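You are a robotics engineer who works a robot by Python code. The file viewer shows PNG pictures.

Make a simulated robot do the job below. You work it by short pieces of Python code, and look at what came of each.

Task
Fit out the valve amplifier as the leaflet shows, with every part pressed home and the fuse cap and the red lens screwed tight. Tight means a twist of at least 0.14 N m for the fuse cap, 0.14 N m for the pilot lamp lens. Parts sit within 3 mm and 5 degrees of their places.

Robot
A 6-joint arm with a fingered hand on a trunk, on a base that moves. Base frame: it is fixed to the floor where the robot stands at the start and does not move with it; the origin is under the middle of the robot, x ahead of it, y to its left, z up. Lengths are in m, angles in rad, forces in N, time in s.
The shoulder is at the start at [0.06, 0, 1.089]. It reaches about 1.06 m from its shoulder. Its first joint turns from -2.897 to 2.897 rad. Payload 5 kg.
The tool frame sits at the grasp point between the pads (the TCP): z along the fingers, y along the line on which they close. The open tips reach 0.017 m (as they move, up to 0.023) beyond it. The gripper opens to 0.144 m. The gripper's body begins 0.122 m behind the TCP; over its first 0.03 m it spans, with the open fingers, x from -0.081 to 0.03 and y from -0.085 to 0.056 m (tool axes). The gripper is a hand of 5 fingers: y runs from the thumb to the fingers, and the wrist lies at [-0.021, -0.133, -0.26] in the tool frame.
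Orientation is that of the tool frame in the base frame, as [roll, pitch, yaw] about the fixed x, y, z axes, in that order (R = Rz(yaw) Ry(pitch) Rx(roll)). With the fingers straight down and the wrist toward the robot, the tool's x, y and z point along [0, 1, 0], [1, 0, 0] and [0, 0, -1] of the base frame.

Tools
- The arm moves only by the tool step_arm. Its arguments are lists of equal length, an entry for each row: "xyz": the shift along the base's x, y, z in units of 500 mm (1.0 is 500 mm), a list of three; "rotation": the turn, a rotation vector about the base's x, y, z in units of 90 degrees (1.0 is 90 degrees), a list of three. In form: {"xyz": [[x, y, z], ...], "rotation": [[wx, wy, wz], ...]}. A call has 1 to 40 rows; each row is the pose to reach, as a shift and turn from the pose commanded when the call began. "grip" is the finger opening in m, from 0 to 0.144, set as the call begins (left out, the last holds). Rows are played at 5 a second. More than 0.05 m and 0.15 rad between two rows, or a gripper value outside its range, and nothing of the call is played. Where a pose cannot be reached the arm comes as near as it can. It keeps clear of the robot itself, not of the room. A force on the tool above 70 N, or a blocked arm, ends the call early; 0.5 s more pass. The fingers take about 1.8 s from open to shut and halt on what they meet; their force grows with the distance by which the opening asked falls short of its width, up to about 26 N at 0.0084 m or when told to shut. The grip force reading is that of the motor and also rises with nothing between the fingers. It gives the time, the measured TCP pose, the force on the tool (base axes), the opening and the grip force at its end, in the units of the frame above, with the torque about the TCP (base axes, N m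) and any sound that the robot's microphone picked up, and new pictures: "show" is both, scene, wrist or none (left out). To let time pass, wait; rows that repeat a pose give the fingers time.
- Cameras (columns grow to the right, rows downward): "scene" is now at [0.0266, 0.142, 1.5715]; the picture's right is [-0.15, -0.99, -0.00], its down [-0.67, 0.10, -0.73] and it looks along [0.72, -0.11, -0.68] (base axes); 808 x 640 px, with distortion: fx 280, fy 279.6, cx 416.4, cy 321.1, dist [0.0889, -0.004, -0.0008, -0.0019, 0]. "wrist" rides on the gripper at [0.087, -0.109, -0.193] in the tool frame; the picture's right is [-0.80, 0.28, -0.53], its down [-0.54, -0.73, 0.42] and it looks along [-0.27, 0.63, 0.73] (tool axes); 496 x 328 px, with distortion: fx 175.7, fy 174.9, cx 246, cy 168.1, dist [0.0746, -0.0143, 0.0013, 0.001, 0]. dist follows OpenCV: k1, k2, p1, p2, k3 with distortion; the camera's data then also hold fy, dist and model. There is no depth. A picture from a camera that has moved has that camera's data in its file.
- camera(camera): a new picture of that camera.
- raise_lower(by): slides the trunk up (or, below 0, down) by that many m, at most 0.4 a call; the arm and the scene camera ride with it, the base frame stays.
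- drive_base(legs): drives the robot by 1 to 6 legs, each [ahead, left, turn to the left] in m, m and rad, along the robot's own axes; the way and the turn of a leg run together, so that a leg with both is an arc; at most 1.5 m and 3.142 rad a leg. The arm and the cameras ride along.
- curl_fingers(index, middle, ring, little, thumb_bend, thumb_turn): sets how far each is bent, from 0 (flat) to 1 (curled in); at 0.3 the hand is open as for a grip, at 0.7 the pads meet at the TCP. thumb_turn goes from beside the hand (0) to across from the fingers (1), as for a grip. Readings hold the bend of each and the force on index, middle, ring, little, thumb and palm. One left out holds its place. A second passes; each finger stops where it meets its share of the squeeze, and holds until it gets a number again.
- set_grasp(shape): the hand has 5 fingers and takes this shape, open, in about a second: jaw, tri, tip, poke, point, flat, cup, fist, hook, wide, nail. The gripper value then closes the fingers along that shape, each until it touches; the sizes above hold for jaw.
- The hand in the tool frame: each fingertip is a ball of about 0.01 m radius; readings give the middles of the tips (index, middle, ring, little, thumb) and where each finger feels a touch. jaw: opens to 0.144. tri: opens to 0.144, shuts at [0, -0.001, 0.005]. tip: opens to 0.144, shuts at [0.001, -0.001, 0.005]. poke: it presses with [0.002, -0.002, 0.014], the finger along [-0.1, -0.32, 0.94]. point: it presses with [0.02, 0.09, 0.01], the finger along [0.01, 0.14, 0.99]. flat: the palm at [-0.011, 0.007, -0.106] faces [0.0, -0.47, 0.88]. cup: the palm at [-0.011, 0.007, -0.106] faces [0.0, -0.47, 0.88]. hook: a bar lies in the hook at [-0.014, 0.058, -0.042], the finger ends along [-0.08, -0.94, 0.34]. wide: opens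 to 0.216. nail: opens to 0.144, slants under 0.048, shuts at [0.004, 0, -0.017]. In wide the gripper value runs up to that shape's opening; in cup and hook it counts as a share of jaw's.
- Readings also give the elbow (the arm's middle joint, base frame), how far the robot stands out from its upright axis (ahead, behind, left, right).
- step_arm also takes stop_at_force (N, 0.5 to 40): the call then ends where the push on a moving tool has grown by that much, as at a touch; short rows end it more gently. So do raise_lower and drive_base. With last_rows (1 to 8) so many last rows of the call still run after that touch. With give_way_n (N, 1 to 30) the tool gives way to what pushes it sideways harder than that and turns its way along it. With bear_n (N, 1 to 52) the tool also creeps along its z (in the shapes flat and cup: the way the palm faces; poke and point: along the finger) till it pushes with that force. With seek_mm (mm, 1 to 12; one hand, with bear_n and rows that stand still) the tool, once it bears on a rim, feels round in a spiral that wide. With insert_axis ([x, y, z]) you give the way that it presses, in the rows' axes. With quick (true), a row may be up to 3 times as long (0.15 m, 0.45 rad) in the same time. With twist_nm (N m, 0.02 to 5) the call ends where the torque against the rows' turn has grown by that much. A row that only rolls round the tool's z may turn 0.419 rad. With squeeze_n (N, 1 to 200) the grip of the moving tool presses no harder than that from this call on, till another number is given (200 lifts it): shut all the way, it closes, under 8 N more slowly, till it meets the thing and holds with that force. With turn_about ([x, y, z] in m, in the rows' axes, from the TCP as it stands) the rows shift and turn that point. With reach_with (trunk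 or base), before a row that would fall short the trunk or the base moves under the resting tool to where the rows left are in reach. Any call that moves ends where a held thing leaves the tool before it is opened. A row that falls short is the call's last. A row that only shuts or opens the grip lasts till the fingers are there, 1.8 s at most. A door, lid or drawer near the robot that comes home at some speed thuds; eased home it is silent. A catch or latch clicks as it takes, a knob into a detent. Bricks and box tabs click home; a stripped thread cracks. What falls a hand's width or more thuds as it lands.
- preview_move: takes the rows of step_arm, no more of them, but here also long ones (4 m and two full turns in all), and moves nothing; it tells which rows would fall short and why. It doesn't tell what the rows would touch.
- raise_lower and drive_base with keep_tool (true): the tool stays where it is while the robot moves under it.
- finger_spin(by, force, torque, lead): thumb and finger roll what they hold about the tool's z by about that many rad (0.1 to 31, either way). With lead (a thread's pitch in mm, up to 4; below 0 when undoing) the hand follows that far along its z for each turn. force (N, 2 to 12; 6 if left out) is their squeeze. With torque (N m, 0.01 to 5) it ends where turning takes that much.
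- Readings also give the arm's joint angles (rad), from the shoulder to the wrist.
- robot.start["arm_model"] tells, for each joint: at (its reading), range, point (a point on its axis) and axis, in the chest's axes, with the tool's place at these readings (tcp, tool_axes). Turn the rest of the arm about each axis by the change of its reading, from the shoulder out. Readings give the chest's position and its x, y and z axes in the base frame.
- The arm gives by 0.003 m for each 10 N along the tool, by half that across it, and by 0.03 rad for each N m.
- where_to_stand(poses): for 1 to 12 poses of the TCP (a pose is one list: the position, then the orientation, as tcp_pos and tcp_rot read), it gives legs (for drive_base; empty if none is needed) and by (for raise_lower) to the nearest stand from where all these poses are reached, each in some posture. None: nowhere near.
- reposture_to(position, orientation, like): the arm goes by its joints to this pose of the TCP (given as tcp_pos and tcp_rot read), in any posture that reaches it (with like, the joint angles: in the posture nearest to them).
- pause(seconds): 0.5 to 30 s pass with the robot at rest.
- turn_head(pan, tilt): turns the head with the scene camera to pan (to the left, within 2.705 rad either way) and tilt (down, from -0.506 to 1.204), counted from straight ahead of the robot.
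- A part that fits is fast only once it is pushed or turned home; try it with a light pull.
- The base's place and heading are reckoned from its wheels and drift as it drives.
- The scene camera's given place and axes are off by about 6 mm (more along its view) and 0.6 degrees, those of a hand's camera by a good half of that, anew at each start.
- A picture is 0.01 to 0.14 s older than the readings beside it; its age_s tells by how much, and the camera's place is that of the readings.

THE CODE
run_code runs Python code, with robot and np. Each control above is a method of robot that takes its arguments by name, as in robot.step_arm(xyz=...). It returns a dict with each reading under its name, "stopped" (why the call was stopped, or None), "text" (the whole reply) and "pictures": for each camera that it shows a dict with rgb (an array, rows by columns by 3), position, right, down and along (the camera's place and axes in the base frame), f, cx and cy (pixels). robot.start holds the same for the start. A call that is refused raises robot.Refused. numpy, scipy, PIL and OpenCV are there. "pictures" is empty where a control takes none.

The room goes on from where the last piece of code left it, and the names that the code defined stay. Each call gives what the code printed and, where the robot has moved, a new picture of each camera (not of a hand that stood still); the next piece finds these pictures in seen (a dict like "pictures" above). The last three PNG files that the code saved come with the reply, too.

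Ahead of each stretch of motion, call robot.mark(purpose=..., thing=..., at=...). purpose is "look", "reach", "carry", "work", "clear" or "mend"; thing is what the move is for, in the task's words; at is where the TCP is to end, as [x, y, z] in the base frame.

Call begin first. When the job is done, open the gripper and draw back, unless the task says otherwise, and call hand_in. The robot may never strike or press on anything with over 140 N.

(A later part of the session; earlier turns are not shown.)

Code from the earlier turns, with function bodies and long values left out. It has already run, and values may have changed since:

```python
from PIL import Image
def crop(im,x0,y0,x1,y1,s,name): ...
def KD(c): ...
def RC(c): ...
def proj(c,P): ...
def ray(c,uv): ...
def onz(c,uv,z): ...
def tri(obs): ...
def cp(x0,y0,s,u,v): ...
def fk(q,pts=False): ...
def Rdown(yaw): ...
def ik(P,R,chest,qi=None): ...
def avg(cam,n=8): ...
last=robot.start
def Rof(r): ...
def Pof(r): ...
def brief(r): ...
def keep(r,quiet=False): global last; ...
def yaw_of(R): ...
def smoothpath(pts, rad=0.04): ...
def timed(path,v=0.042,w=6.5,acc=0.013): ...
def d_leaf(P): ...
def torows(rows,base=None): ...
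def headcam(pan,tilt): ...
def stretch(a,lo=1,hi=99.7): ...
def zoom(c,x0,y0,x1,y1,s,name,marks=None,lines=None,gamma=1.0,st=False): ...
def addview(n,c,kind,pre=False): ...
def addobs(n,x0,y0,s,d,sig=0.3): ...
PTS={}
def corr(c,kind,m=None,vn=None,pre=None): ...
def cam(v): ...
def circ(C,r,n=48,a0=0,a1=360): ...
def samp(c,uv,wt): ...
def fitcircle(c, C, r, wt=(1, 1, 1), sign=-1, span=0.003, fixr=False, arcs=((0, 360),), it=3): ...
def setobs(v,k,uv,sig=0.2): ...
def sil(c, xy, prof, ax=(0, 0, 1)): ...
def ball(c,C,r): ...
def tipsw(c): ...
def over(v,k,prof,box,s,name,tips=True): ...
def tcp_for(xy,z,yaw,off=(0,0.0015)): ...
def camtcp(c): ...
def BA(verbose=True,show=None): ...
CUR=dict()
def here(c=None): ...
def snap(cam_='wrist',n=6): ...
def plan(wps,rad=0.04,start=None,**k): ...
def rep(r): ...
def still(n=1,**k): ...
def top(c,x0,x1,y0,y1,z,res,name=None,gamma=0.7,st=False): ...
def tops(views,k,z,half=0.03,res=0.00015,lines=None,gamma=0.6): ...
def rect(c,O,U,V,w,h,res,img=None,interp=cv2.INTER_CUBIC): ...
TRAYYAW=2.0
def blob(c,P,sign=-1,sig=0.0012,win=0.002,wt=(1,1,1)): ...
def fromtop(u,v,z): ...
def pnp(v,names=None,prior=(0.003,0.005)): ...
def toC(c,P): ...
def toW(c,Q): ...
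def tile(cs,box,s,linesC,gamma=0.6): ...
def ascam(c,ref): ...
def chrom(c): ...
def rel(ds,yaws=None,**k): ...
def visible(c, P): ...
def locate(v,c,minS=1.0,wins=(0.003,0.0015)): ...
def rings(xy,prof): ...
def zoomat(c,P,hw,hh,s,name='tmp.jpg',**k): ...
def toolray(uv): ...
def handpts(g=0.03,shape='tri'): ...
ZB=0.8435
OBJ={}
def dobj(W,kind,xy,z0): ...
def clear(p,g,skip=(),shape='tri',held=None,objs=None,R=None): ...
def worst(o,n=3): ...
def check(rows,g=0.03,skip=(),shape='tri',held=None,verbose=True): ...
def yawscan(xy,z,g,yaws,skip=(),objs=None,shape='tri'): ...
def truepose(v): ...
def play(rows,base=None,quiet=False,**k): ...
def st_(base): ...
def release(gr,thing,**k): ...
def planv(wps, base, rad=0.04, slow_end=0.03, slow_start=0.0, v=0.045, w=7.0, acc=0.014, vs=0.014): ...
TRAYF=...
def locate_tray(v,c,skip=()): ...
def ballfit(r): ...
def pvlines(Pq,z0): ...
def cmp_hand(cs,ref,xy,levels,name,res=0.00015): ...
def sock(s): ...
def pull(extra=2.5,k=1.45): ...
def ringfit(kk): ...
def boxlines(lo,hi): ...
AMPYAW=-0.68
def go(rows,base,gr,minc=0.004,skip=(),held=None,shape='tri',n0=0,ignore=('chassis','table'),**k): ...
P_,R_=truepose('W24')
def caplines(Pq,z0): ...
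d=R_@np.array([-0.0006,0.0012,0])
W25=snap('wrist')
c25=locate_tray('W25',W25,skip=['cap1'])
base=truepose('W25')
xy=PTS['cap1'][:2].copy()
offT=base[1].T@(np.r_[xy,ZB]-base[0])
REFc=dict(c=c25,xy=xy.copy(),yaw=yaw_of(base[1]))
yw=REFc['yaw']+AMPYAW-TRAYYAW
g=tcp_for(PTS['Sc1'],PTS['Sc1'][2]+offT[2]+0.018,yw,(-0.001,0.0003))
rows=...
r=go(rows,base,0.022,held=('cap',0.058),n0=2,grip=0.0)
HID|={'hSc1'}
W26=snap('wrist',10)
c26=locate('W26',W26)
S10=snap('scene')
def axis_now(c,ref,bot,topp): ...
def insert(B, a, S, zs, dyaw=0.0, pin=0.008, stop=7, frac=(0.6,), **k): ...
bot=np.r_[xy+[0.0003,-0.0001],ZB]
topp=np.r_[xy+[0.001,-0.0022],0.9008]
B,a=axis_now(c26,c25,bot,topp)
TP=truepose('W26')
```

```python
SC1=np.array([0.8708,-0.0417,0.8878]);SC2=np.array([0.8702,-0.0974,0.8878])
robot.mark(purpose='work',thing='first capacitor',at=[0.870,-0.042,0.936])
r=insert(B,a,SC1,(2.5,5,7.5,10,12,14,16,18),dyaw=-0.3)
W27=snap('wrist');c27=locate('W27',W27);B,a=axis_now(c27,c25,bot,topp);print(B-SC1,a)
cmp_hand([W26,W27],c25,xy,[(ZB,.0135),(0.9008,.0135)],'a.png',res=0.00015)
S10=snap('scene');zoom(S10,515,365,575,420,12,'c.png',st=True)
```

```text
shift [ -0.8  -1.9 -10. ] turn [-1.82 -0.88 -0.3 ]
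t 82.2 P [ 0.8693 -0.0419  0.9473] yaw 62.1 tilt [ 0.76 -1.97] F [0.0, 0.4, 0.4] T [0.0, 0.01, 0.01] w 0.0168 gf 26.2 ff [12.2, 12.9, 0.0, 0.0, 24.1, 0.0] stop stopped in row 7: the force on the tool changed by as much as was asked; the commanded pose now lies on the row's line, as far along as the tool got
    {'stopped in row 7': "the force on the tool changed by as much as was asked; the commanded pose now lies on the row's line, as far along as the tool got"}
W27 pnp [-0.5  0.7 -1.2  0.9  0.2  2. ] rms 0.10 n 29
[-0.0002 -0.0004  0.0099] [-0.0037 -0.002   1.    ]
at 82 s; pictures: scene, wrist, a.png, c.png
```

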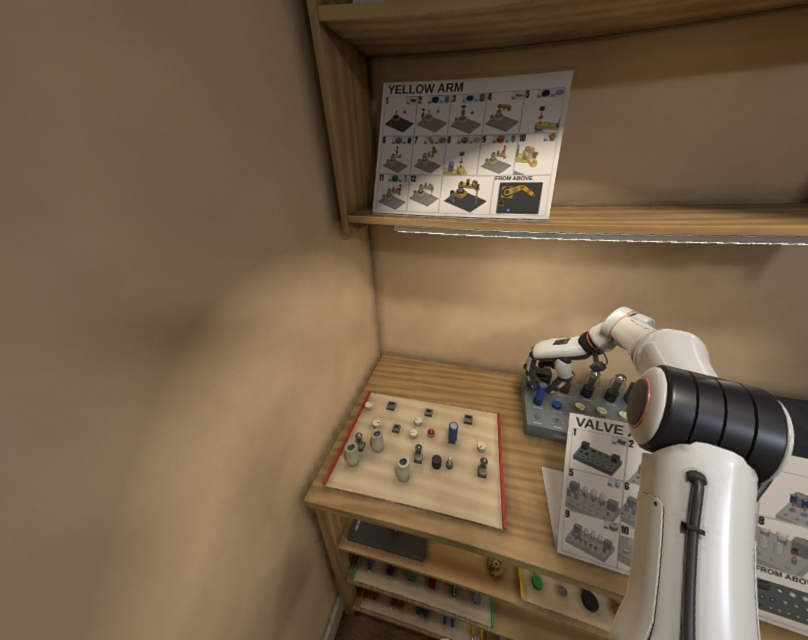

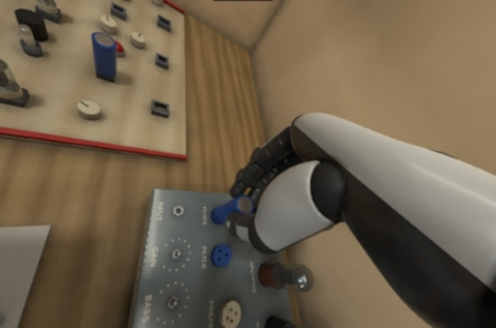

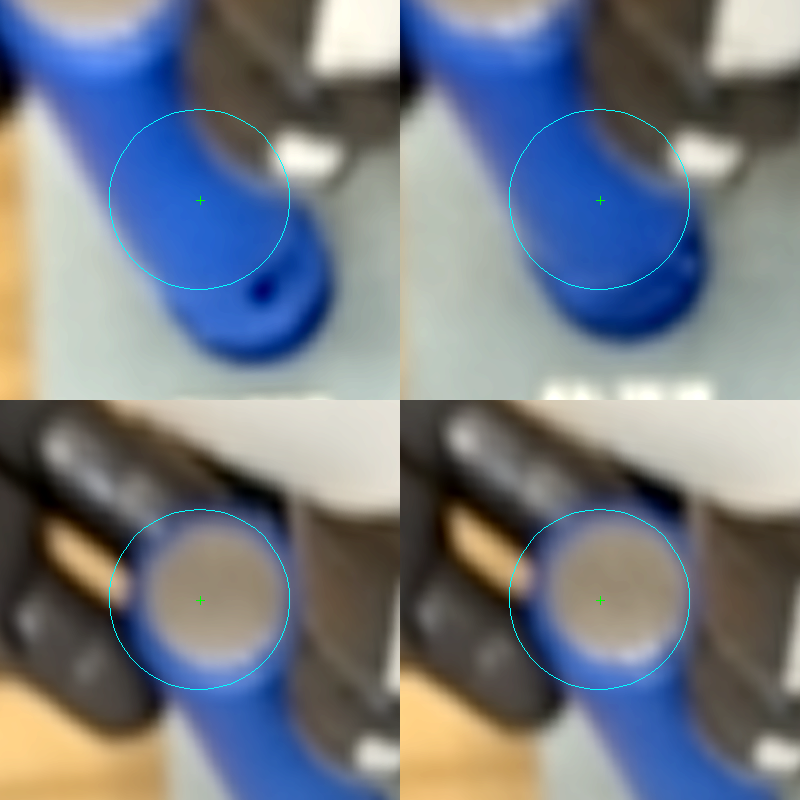

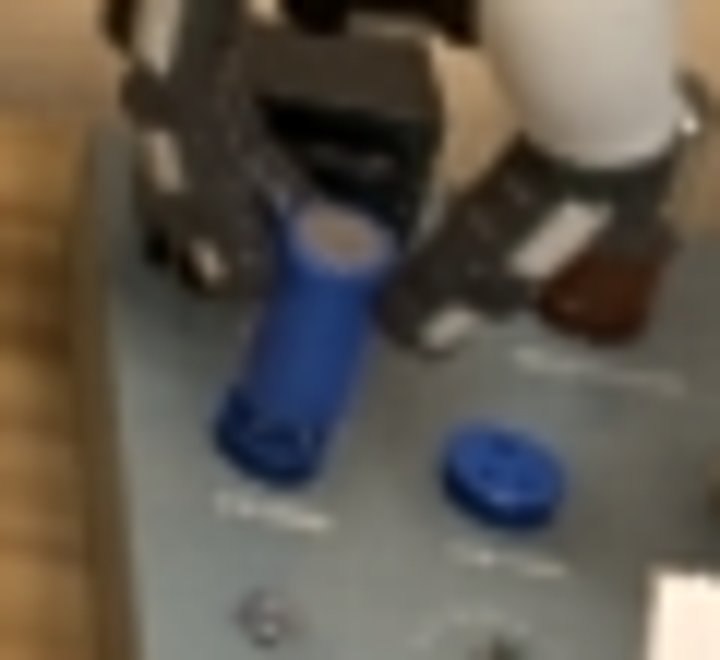

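```python
r=still(3,bear_n=20,seek_mm=2,insert_axis=[0,0,-1])
W28=snap('wrist');c28=locate('W28',W28);B,a=axis_now(c28,c25,bot,topp);print(B-SC1,a)
cmp_hand([W26,W28],c25,xy,[(ZB,.0135),(0.9008,.0135)],'a.png',res=0.00015)
S10=snap('scene');zoom(S10,515,365,575,420,12,'c.png',st=True)
```

```text
t 86.4 P [ 0.8701 -0.0415  0.9351] yaw 61.9 tilt [ 1.31 -1.5 ] F [0.87, 0.49, 5.8] T [-0.03, 0.03, 0.02] w 0.0163 gf 26.1 ff [12.0, 15.2, 0.0, 0.0, 24.4, 0.0] stop stopped in row 3: it sank and bears again, or is held from two sides; the commanded pose is now the measured one
    {'the tool went since the first touch': [0.0018, 0.001, -0.0108], 'heard': 'snap', 'stopped in row 3': 'it sank and bears again, or is held from two sides; the commanded pose is now the measured one'}
W28 pnp [ 0.7  1.8 -0.3  1.2 -0.1 -0.5] rms 0.13 n 25
[ 0.0023  0.0015 -0.0013] [-0.0137 -0.0106  0.9999]
at 86 s; pictures: scene, wrist, a.png, c.png
```

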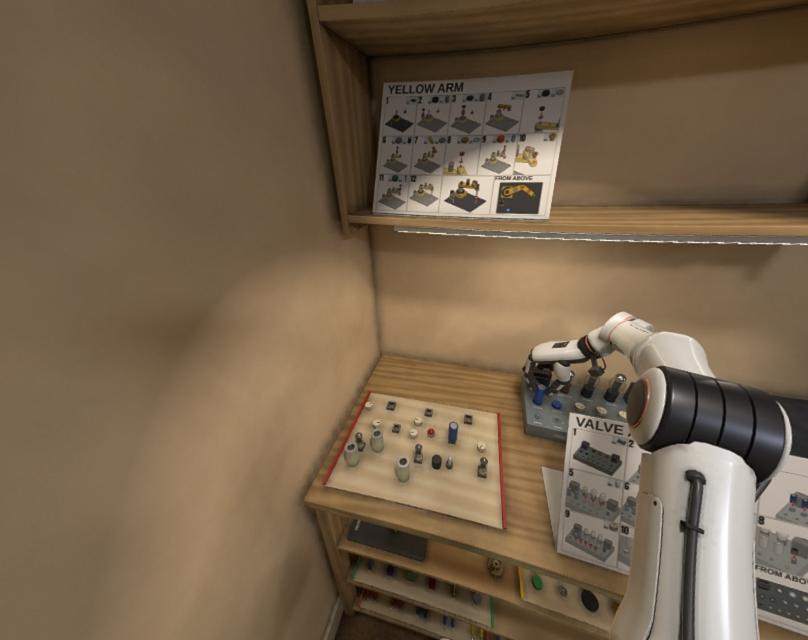

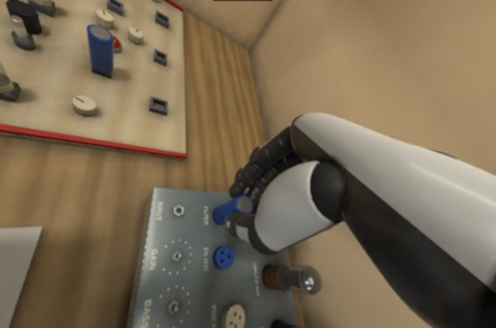

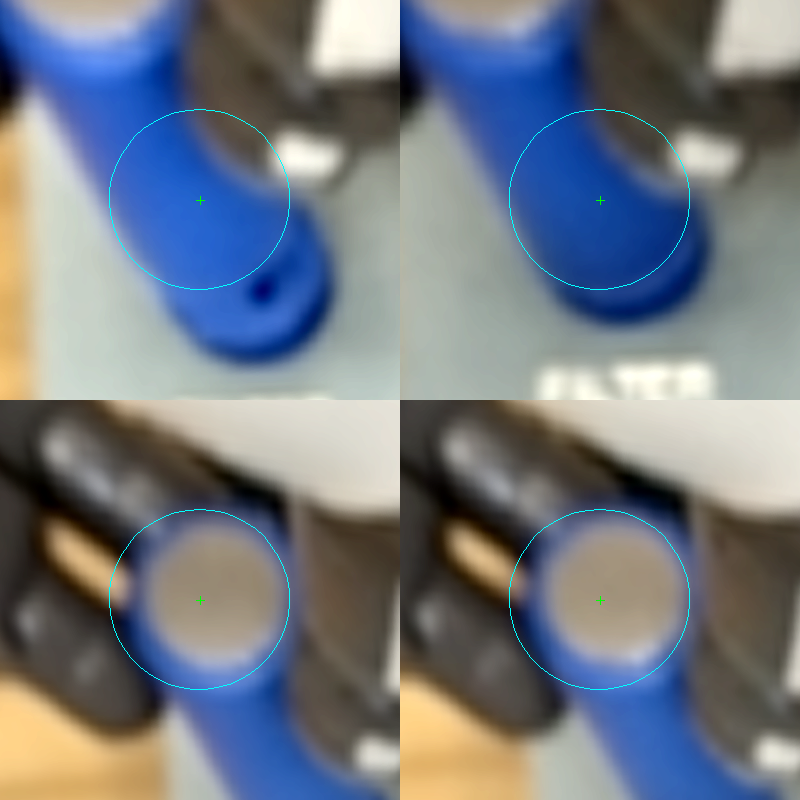

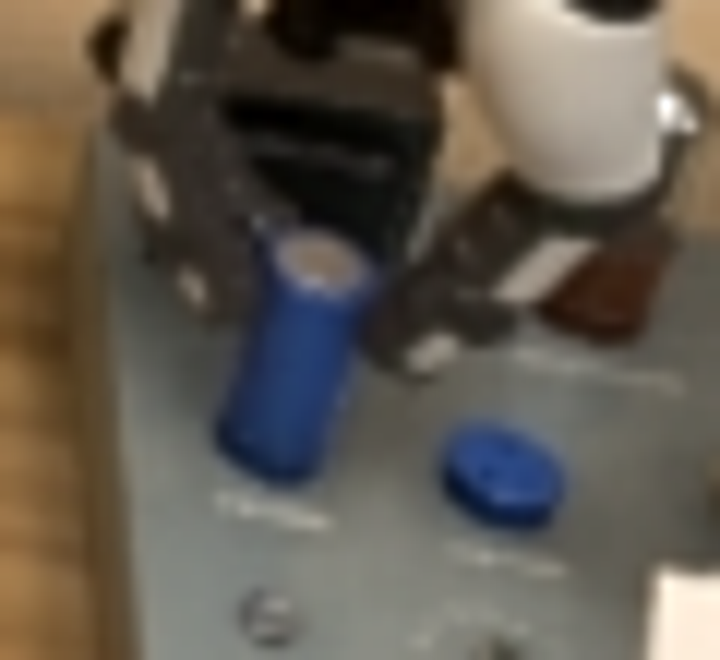

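```python
last.pop('mean force',None);print(last['force'])
Fz,dz=pull(3.0)
if Fz<-1.2:
    r=release(0.04,'first capacitor')
    OBJ['cap1']=('cap',SC1[:2],0.8878)
    W29=snap('wrist');c29=locate('W29',W29)
    for c_ in(c28,c29): print(fitcircle(c_,SC1+[0,0,0.057],0.0106,(1,0,-1)))
    Image.fromarray(np.vstack([np.hstack([tops([c_],SC1,z,res=0.00012,lines=[circ(SC1,0.0135)]) for c_ in(c28,c29)]) for z in(0.8878,0.945)])).save('a.png')
```

```text
[-2.5, -0.3, 2.6]
t 87.3 P [ 0.8698 -0.041   0.9373] yaw 62.0 tilt [ 1.35 -1.46] F [-1.0, 0.9, -7.6] T [0.01, -0.05, 0.03] w 0.0161 gf 26.3 ff [11.1, 14.6, 0.0, 0.0, 22.0, 0.1] stop None
pull: Fz -7.6, hand rose 2.2 mm of 3.9
t 89.8 P [ 0.8699 -0.0412  0.9372] yaw 61.9 tilt [ 1.39 -1.49] F [-0.16, 0.32, -0.33] T [0.02, 0.01, 0.01] w 0.0411 gf 0.0 ff [0.1, 0.0, 0.0, 0.0, 0.0, 0.1] stop None
W29 pnp [ 0.8  1.  -2.1  1.9  0.8  1. ] rms 0.10 n 25
(array([ 0.8711, -0.0414,  0.9448]), np.float64(0.009990420948873993), np.float64(0.00015131825316414726))
(array([ 0.871 , -0.0418,  0.9448]), np.float64(0.010036089304723208), np.float64(6.034279397935733e-05))
at 90 s; pictures: scene, wrist, a.png
```

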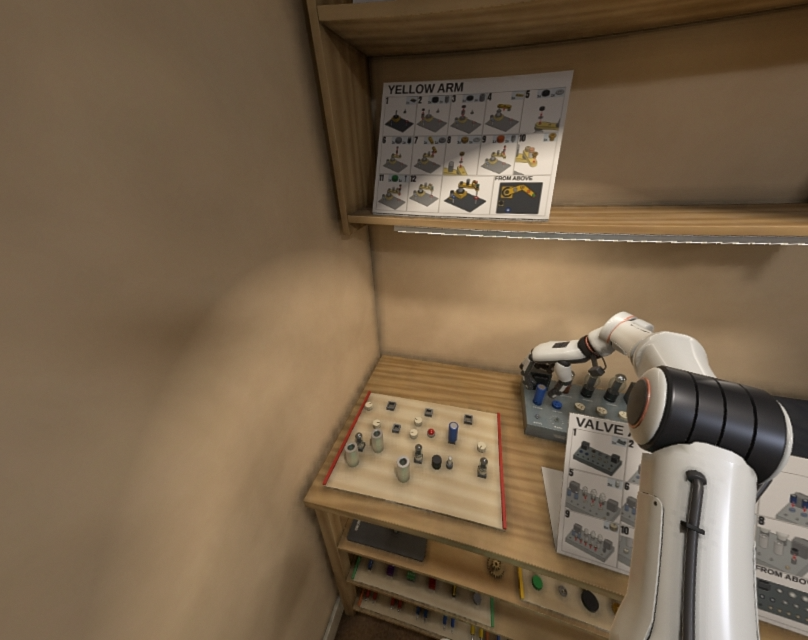

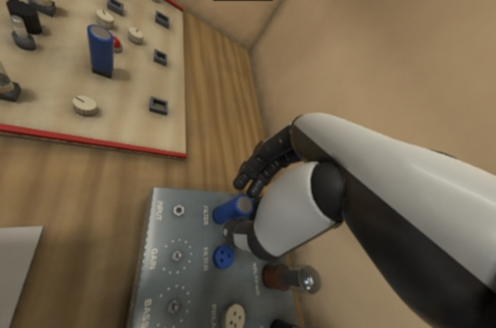

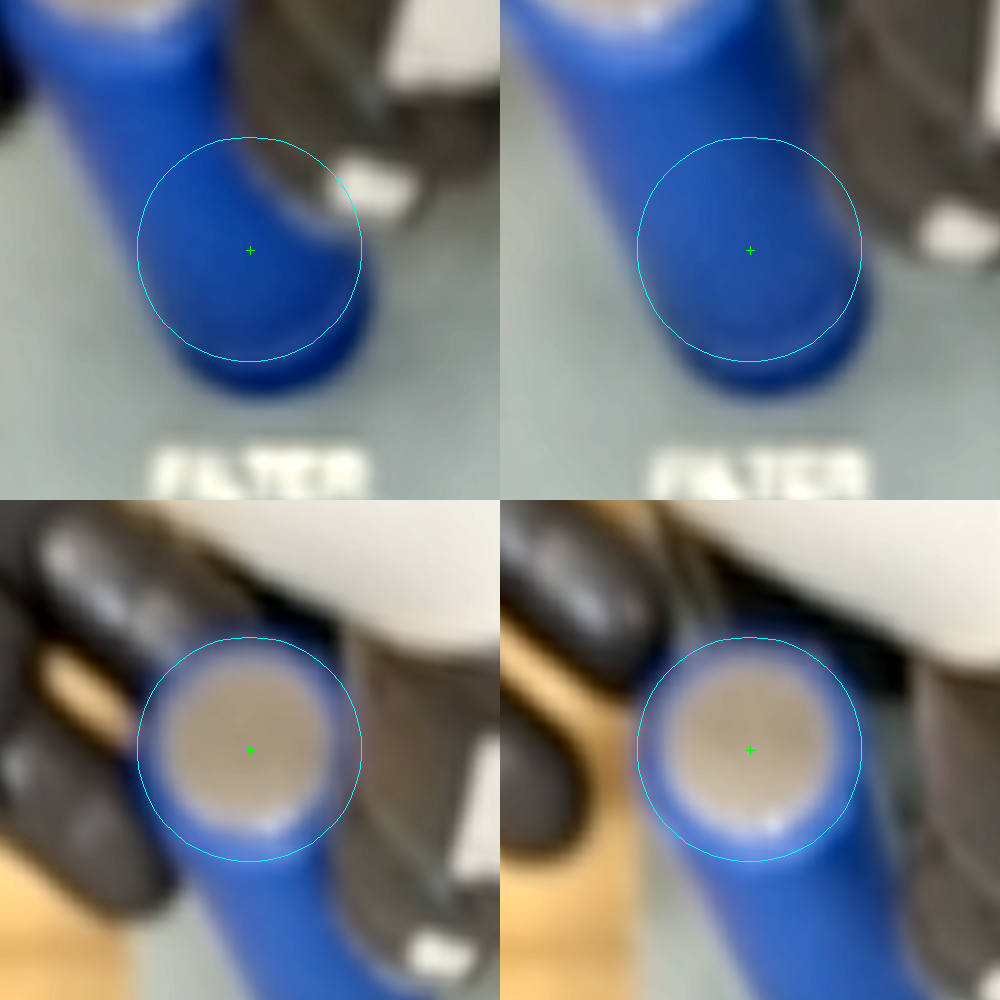

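```python
OFF=(-0.001,-0.0006)
base=truepose('W29')
g=tcp_for(PTS['cap2'],0.893,-20,OFF)
rows=planv([np.r_[base[0][:2],1.01,60],(0.78,0.09,1.01,15),np.r_[g[:2],0.975,-20],g],base,rad=[0.035,0.08,0.04])
robot.mark(purpose='reach',thing='second capacitor',at=g[:3].tolist())
r=go(rows,base,0.044,grip=0.044)
for k in('sh1','sh2','sh3'): TRAYF[k]=(0.0095,(-1,0,-0.5))
TRAYF.pop('cap1')
W30=snap('wrist');c=locate_tray('W30',W30,skip=['cap2'])
C,rr,e=fitcircle(c,PTS['cap2'],0.0102,(1,0,-1));print(C,rr,e,PTS['cap2'])
P_,R_=truepose('W30');print('true',P_,'part in tool',R_.T@(np.r_[C[:2],P_[2]]-P_))
cmp_hand([W30],c,PTS['cap2'][:2],[(ZB,.0135),(0.9008,.0135)],'a.png',res=0.00012)
```

```text
rows 19 ikerr 0.0000 [('cap1', 8, 0), ('cap2', 9, 17), ('T1b', 11, 0), ('T1', 18, 0), ('fuse', 39, 18)] min|q6| 0.46 dq [0.09 0.11 0.   0.15 0.3  0.16 0.44] qend [-0.54  0.29  0.    2.08 -1.19  0.68  1.53]
t 94.8 P [0.6947 0.2099 0.8961] yaw -19.9 tilt [ 0.01 -0.35] F [-0.2, -0.9, -0.4] T [-0.02, -0.01, 0.01] w 0.0444 gf 0.1 ff [0.0, 0.1, 0.1, 0.1, 0.0, 0.0] stop None
   aim [  0.693    0.2087   0.893  -20.    ] err [1.7 1.1 3.1]
W30 pnp [-0.7 -1.3 -0.3 -0.4  0.2  0.6] rms 0.03 n 2 ['k3', 'k4']
[0.6919 0.2092 0.9008] 0.009387779169021018 8.792062236639072e-05 [0.6921 0.208  0.9008]
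true [0.694  0.2085 0.8958] part in tool [-0.0001 -0.0021 -0.    ]
at 95 s; pictures: scene, wrist, a.png
```

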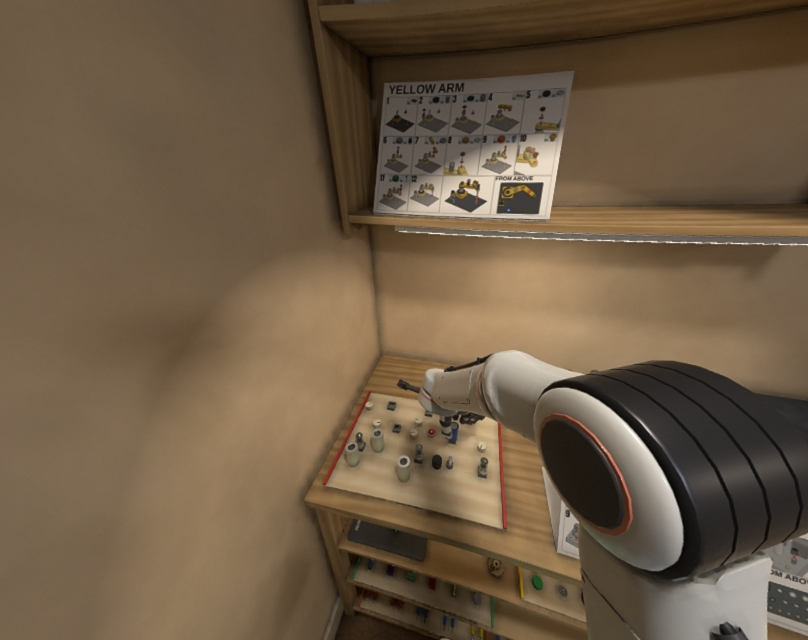

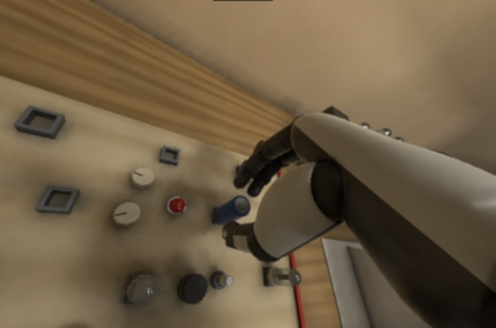

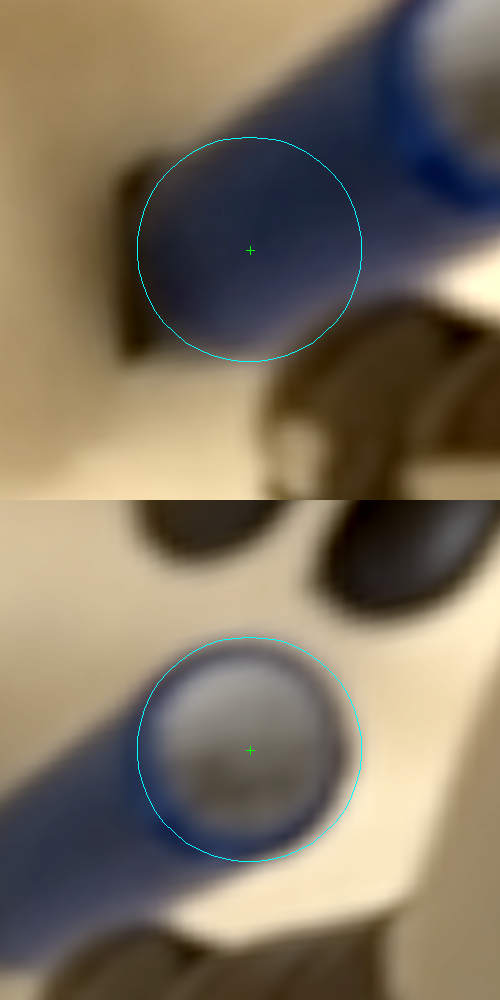

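```python
d=R_@np.array([0.0008,-0.0008,0]);d[2]=-0.003
r=rel([d]*7,grip=0.0);print(r['fingertips'],ballfit(r))
W31=snap('wrist');c31=locate_tray('W31',W31,skip=['cap2'])
base=truepose('W31');xy2=PTS['cap2'][:2]+[0.0005,0.0008];offT=base[1].T@(np.r_[xy2,ZB]-base[0]);print(offT,yaw_of(base[1]))
# reference: the first capacitor as it sat seated in the hand
Image.fromarray(np.vstack([np.hstack([tops([ascam(c_,c28)],SC1,z,res=0.00012,lines=[circ(SC1,0.013)]) for c_ in(W26,W28,W31)]) for z in(0.8878,0.945)])).save('a.png')
```

```text
t 96.7 P [0.6941 0.2104 0.8933] yaw -19.9 tilt [ 0.03 -0.24] F [0.16, 0.18, -0.18] T [0.01, 0.01, 0.0] w 0.0194 gf 19.6 ff [8.8, 6.9, 0.0, 0.0, 16.1, 0.0] stop None
[[0.0129, 0.0174, 0.0057], [-0.0128, 0.0193, 0.0054], [-0.0354, -0.0097, -0.0838], [-0.0514, -0.0104, -0.0928], [0.001, -0.0214, 0.0043]] [-0.0013  0.0005  0.022 ]
W31 pnp [-0.5 -1.1 -0.3 -0.3  0.1  0.1] rms 0.02 n 2 ['k3', 'k4']
[-0.0006 -0.0008  0.0495] -19.8602504024981
at 97 s; pictures: scene, wrist, a.png
```

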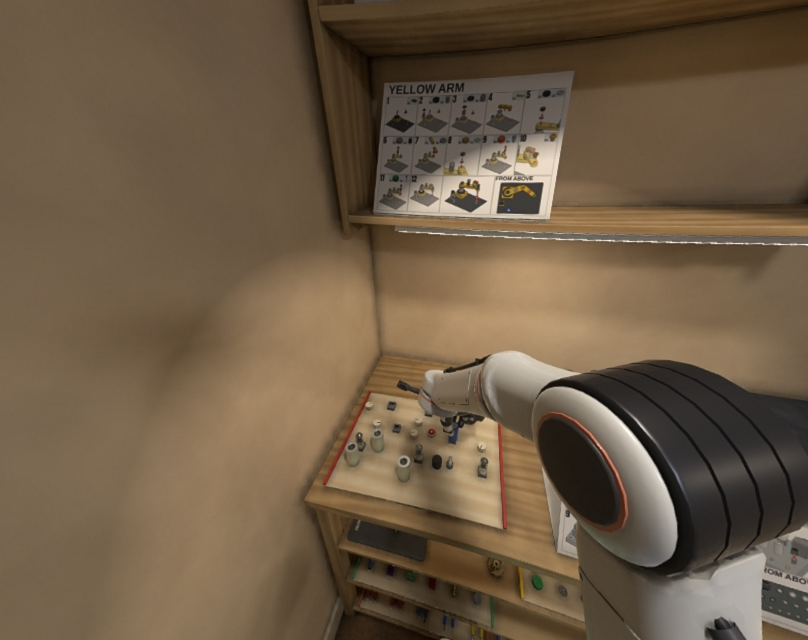

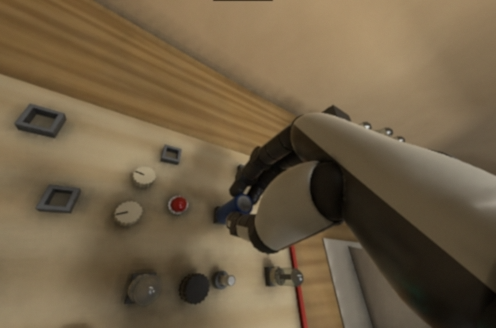

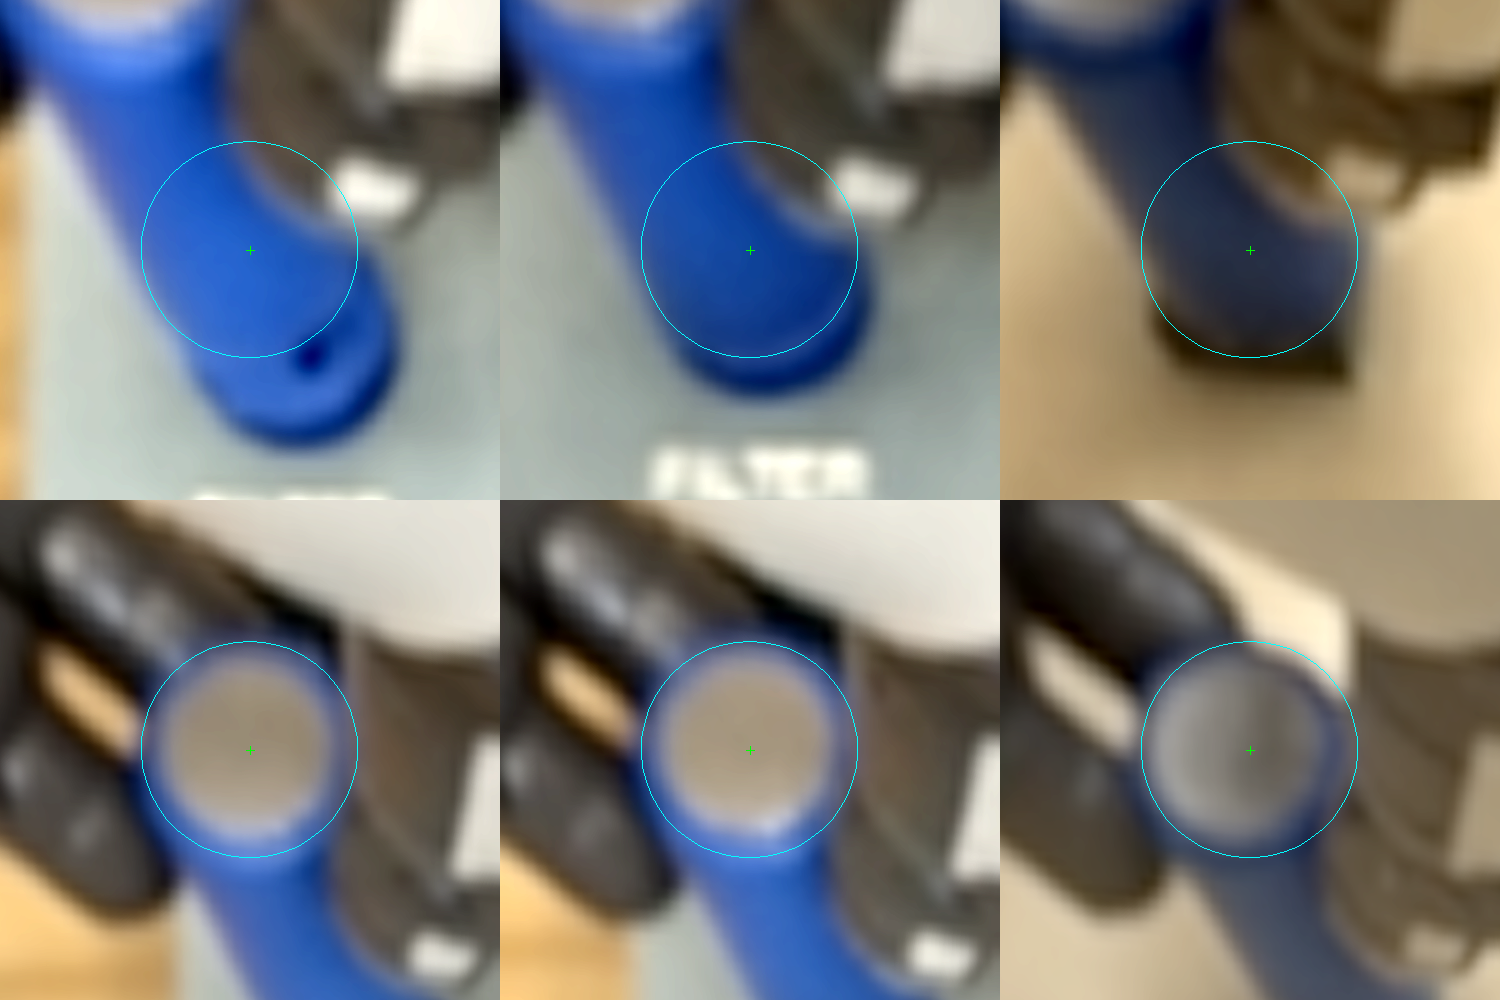

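```python
yw=yaw_of(base[1])+AMPYAW-TRAYYAW
g=tcp_for(SC2,SC2[2]+offT[2]+0.018,yw,(-0.001,-0.0006))
rows=planv([np.r_[base[0][:2],1.0,-20],(0.82,-0.04,1.022,yw),np.r_[g[:2],1.015,yw],g],base,rad=[0.05,0.05,0.03],slow_start=0.012,slow_end=0.015)
del OBJ['cap2']
robot.mark(purpose='carry',thing='second capacitor',at=g[:3].tolist())
r=go(rows,base,0.022,held=('cap',0.058),n0=2,minc=0.008,grip=0.0);print(r['fingertips'],ballfit(r))
HID|={'hSc2'}
W32=snap('wrist',10);c32=locate('W32',W32)
Image.fromarray(np.vstack([np.hstack([tops([ascam(c_,c28)],SC1,z,res=0.00012,lines=[circ(SC1,0.013)]) for c_ in(W28,W31,W32)]) for z in(0.8878,0.945)])).save('a.png')
S10=snap('scene');zoom(S10,525,365,585,420,14,'c.png',st=True)
```

```text
rows 13 ikerr 0.0000 [('chassis', 10, 12), ('cap1', 15, 8), ('T1b', 22, 12), ('T1', 24, 12), ('rect', 26, 12)] min|q6| 0.52 dq [0.09 0.09 0.   0.1  0.13 0.09 0.2 ] qend [ 0.12  0.48  0.    1.61 -0.52  0.52  0.44]
t 100.9 P [ 0.873  -0.095   0.9527] yaw -22.8 tilt [-0.07  0.18] F [-0.8, 0.0, -1.1] T [-0.01, -0.01, 0.07] w 0.0183 gf 25.9 ff [14.2, 8.6, 0.0, 0.1, 23.1, 0.0] stop None
   aim [  0.8711  -0.0967   0.9553 -22.5403] err [ 1.8  1.7 -2.6]
[[0.0132, 0.016, 0.0053], [-0.0136, 0.0173, 0.0046], [-0.0352, -0.0061, -0.0937], [-0.0521, -0.0079, -0.0993], [0.001, -0.0214, 0.0043]] [-0.001  -0.0001  0.0214]
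W32 pnp [-0.3 -1.5  1.5 -0.6  0.3 -1.5] rms 0.09 n 20
at 101 s; pictures: scene, wrist, a.png, c.png
```

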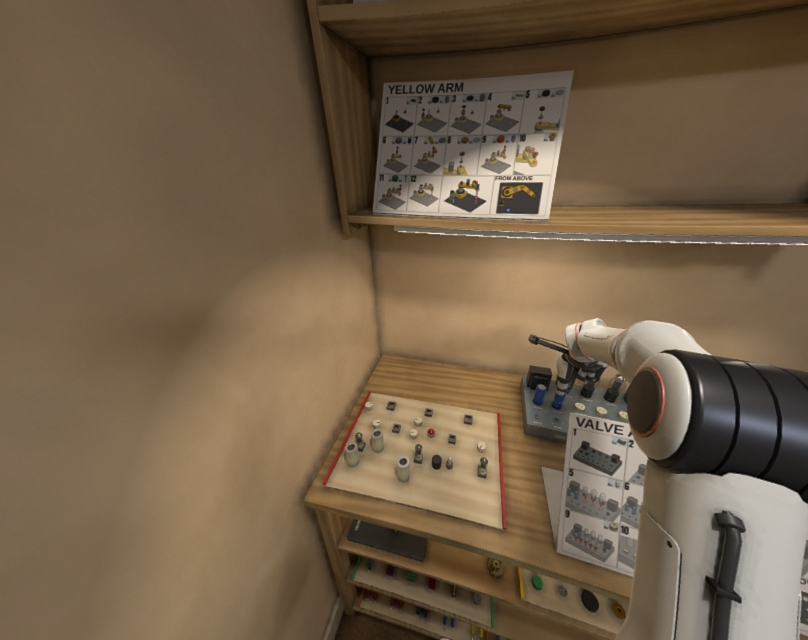

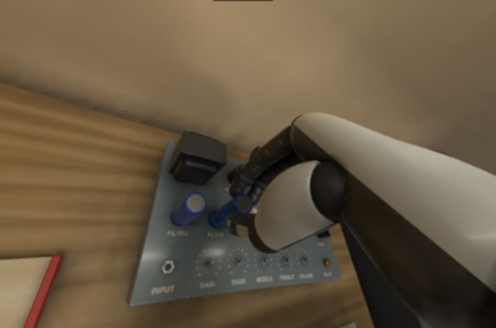

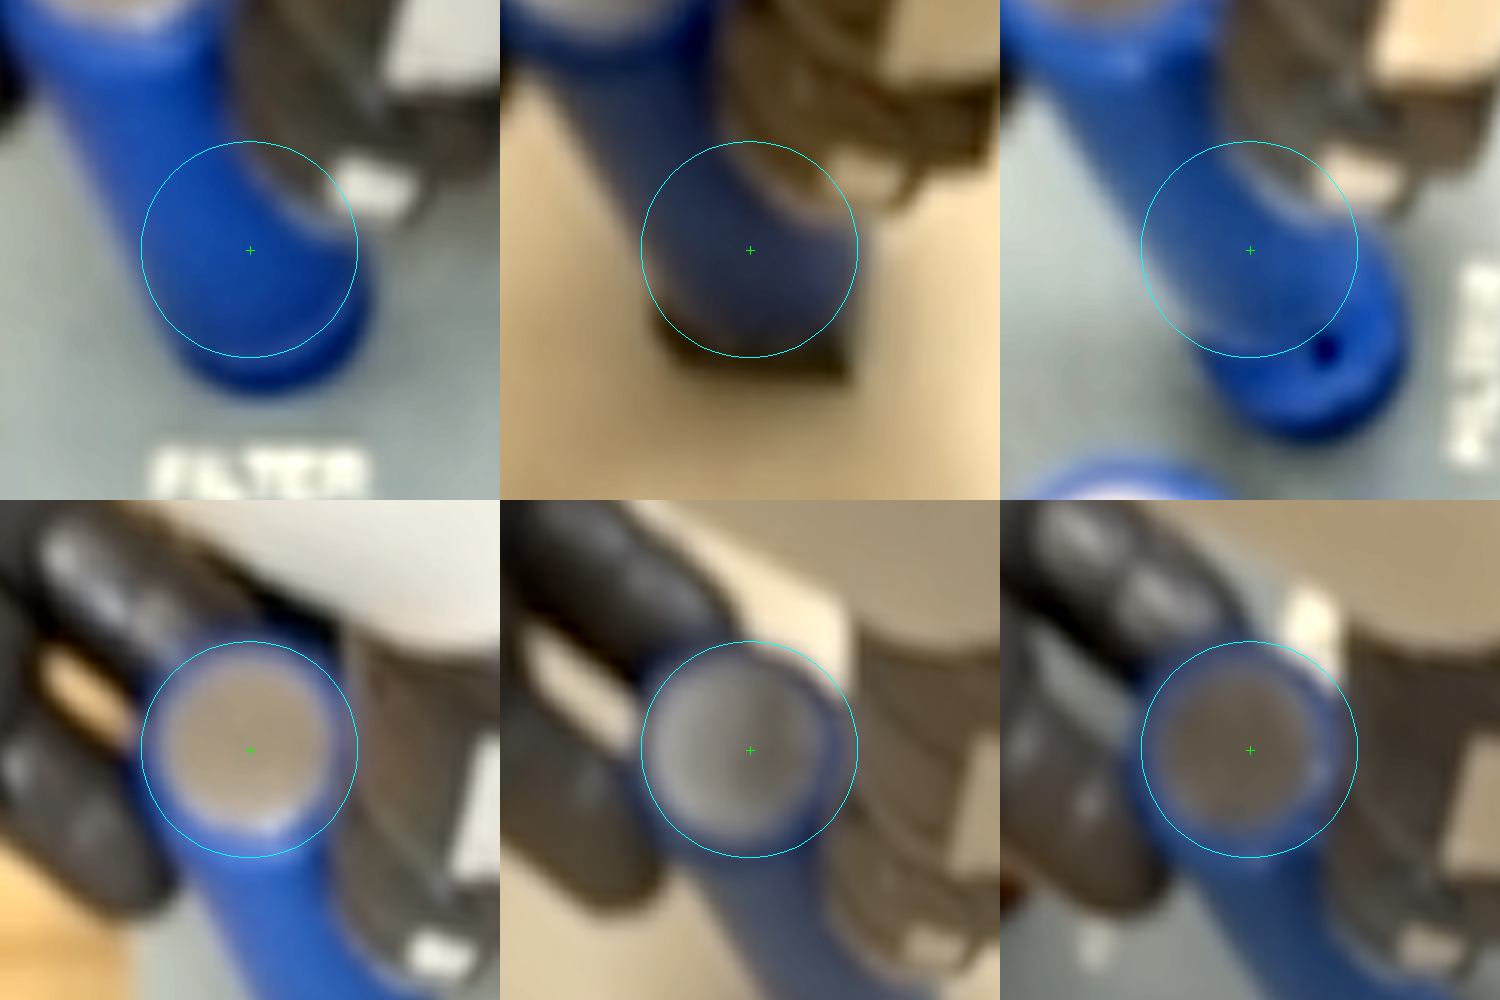

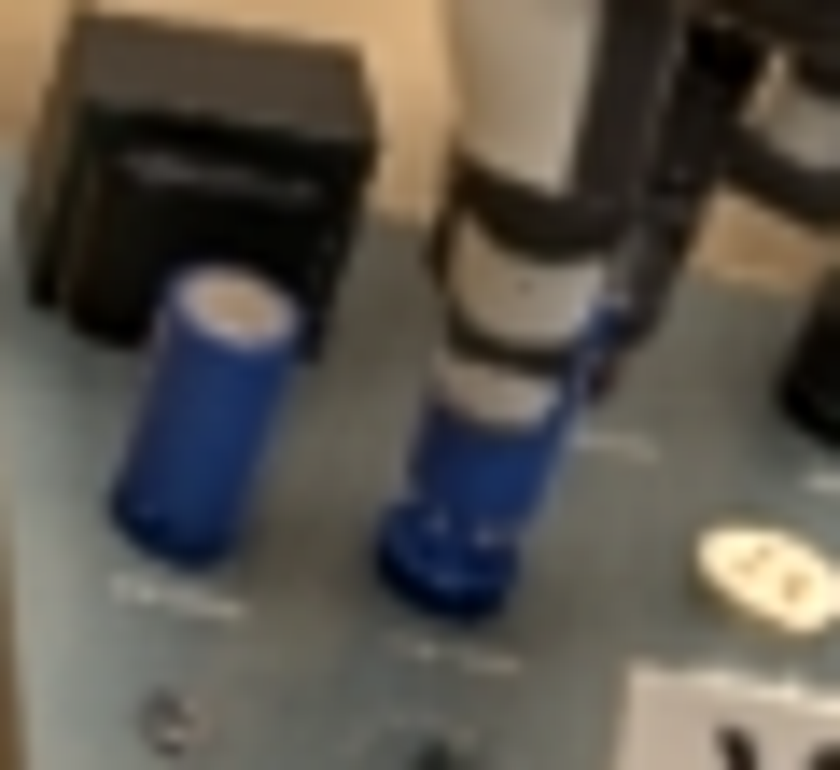

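```python
def via(ref,Pref,pick,z): return onz(pick,proj(ref,Pref)[0],z)
bot2=via(c28,np.r_[SC1[:2]+[0.0002,-0.0007],0.8878],c31,0.8438);top2=via(c28,np.r_[SC1[:2]+[-0.0003,0.0013],0.945],c31,0.9008)
print((bot2[:2]-xy2)*1000,(top2[:2]-xy2)*1000)
B,a=axis_now(c32,c31,bot2,top2);TP=truepose('W32');print(B-SC2,a,yaw_of(TP[1]))
robot.mark(purpose='work',thing='second capacitor',at=[0.871,-0.097,0.937])
r=insert(B,a,SC2,(2,4,6,8,10,12,14,16),dyaw=yw-yaw_of(TP[1]))
W33=snap('wrist');c33=locate('W33',W33);B,a=axis_now(c33,c31,bot2,top2);print(B-SC2,a)
```

```text
[-0.0906 -0.0631] [ 0.8648 -0.9928]
[0.0013 0.0008 0.0172] [ 0.0176 -0.0241  0.9996] -22.931738716013545
shift [-1.2 -1.  -9.2] turn [-1.38 -1.01  0.39]
t 102.9 P [ 0.8704 -0.096   0.9478] yaw -22.2 tilt [ 0.7  -1.33] F [-0.7, 0.3, 1.4] T [0.0, -0.01, 0.01] w 0.0169 gf 26.2 ff [14.8, 9.3, 0.0, 0.0, 22.8, 0.0] stop stopped in row 8: the force on the tool changed by as much as was asked; the commanded pose now lies on the row's line, as far along as the tool got
    {'stopped in row 8': "the force on the tool changed by as much as was asked; the commanded pose now lies on the row's line, as far along as the tool got"}
W33 pnp [-0.3  0.  -0.2 -0.1 -0.  -2.6] rms 0.08 n 18
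[-0.0006 -0.      0.0107] [0.0041 0.0018 1.    ]
at 103 s; pictures: scene, wrist
```

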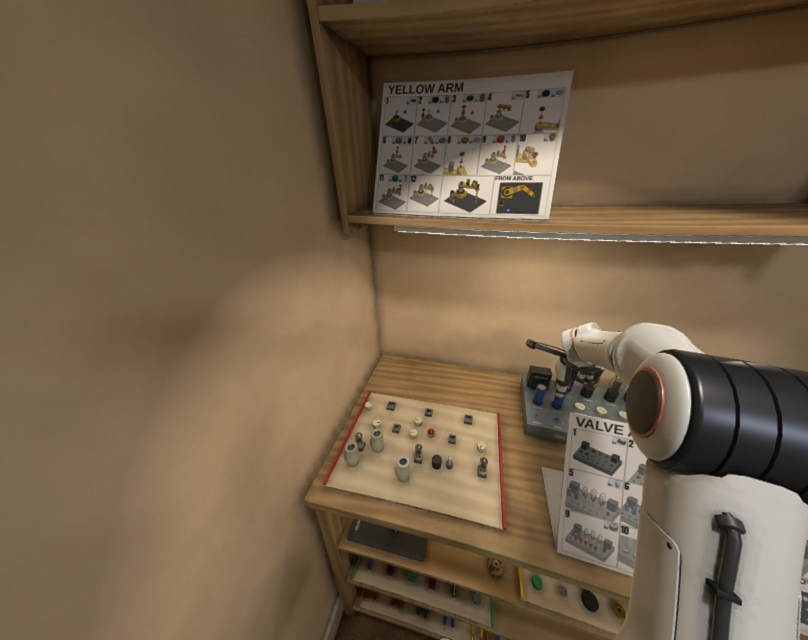

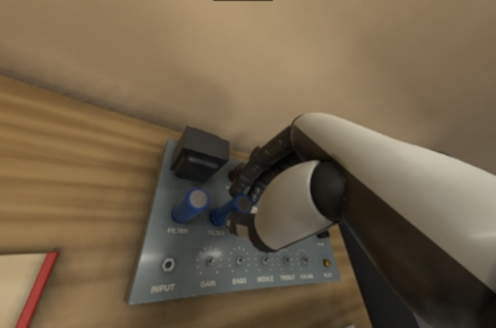

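```python
r=still(3,bear_n=20,seek_mm=2,insert_axis=[0,0,-1])
W34=snap('wrist');c34=locate('W34',W34);B,a=axis_now(c34,c31,bot2,top2);print(B-SC2,a)
def pull(extra=2.0,k=1.45):
    F0=last['force'][2];z0=CUR['P'][2]
    h=(max(F0,0)+extra)/k*0.001 if F0>6 else (max(F0,0)*0.5+extra)/2.2*0.001
    r=rel([[0,0,h*0.55],[0,0,h],[0,0,h]]);Fz=r.get('mean force',r['force'])[2];dz=CUR['P'][2]-z0
    print('pull: Fz %.1f, hand rose %.1f mm of %.1f'%(Fz,dz*1000,h*1000));return Fz,dz
if 'snap' in str(r.get('heard')): Fz,dz=pull(3)
S10=snap('scene');zoom(S10,525,365,585,420,12,'c.png',st=True)
```

```text
t 108.2 P [ 0.8733 -0.0937  0.9369] yaw -25.1 tilt [ 0.14 -0.7 ] F [-0.03, 0.0, 5.56] T [-0.02, 0.0, -0.09] w 0.0181 gf 26.3 ff [11.7, 12.3, 0.0, 0.0, 24.3, 0.0] stop stopped in row 3: it sank and bears again, or is held from two sides; the commanded pose is now the measured one
    {'the tool went since the first touch': [0.003, 0.001, -0.011], 'heard': 'snap', 'stopped in row 3': 'it sank and bears again, or is held from two sides; the commanded pose is now the measured one'}
W34 pnp [-0.  -0.9  0.1 -0.1  0.1 -2.1] rms 0.08 n 16
[0.0021 0.002  0.0001] [ 0.0129 -0.01    0.9999]
t 108.9 P [ 0.8734 -0.0938  0.9371] yaw -25.1 tilt [ 0.06 -0.69] F [-2.4, -0.7, 0.2] T [0.0, -0.02, -0.07] w 0.018 gf 25.4 ff [11.4, 11.9, 0.0, 0.0, 23.6, 0.0] stop None
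pull: Fz 0.2, hand rose 0.2 mm of 2.4
at 109 s; pictures: scene, wrist, c.png
```

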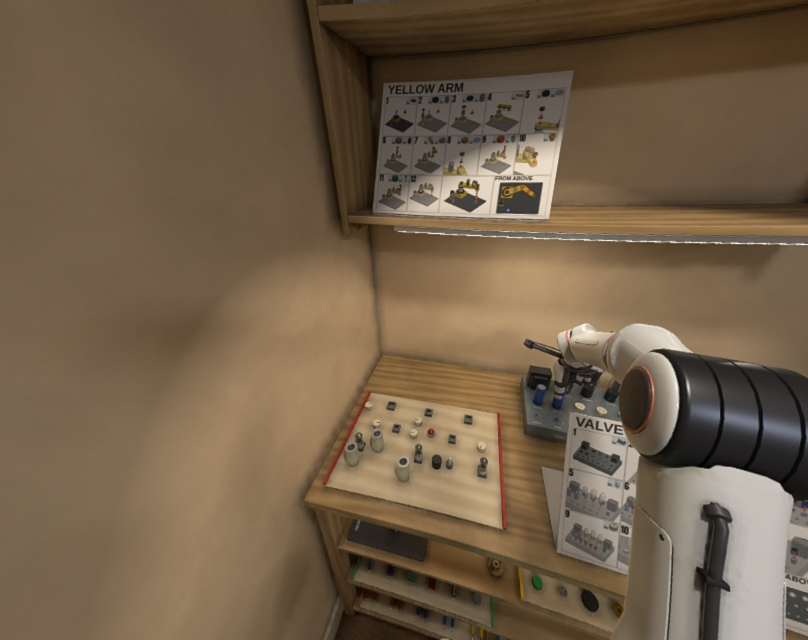

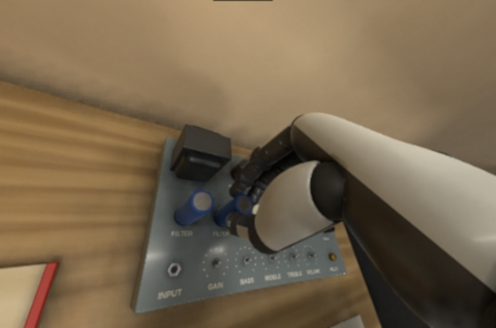

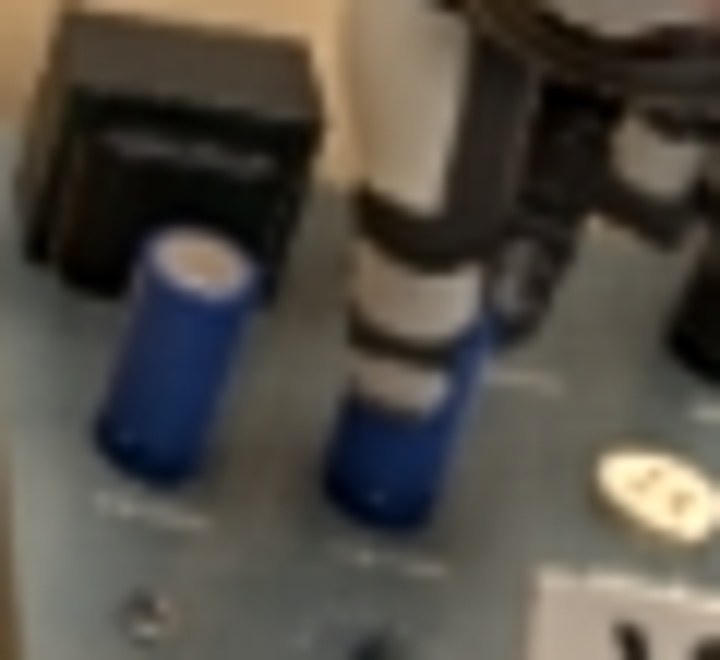

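```python
r=rel([[0,0,0.002],[0,0,0.002]])
Fz=r.get('mean force',r['force'])[2]
if Fz<-1.2:
    r=release(0.038,'second capacitor')
    OBJ['cap2']=('cap',SC2[:2],0.8878)
    W35=snap('wrist');c35=locate('W35',W35);print(fitcircle(c35,SC2+[0,0,0.057],0.0102,(1,0,-1)))
PROF_SV=[(ZB,0.0105),(0.853,0.0105),(0.885,0.0105),(0.893,0.008)]
A=[];B_=[]
for v,k,hw,s in (('W24','sv1',30,8),('W30','sv3',30,8),('W26','sv3',40,6)):
    P_=np.r_[PTS[k][:2],0.868]
    A.append(zoomat(cam(v),P_,hw,hw,s,st=True)[0]);B_.append(zoomat(cam(v),P_,hw,hw,s,lines=rings(P_,PROF_SV),st=True)[0])
Image.fromarray(np.vstack([np.hstack(A),np.hstack(B_)])).save('a.png')
```

```text
t 109.4 P [ 0.8731 -0.0951  0.9374] yaw -25.1 tilt [ 0.06 -0.64] F [-0.8, 0.0, -5.4] T [0.01, -0.01, -0.08] w 0.0176 gf 25.5 ff [11.8, 11.5, 0.0, 0.0, 22.1, 0.1] stop None
t 111.8 P [ 0.8736 -0.0935  0.9376] yaw -25.0 tilt [ 0.15 -0.68] F [0.07, 0.17, -0.26] T [-0.05, 0.0, 0.01] w 0.0386 gf 0.1 ff [0.0, 0.0, 0.1, 0.0, 0.0, 0.1] stop None
W35 pnp [-0.5 -1.7 -0.4 -0.2  0.3 -1.5] rms 0.09 n 16
(array([ 0.8728, -0.0967,  0.9448]), np.float64(0.009702870055650476), np.float64(7.673318483093368e-05))
at 112 s; pictures: scene, wrist, a.png
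```

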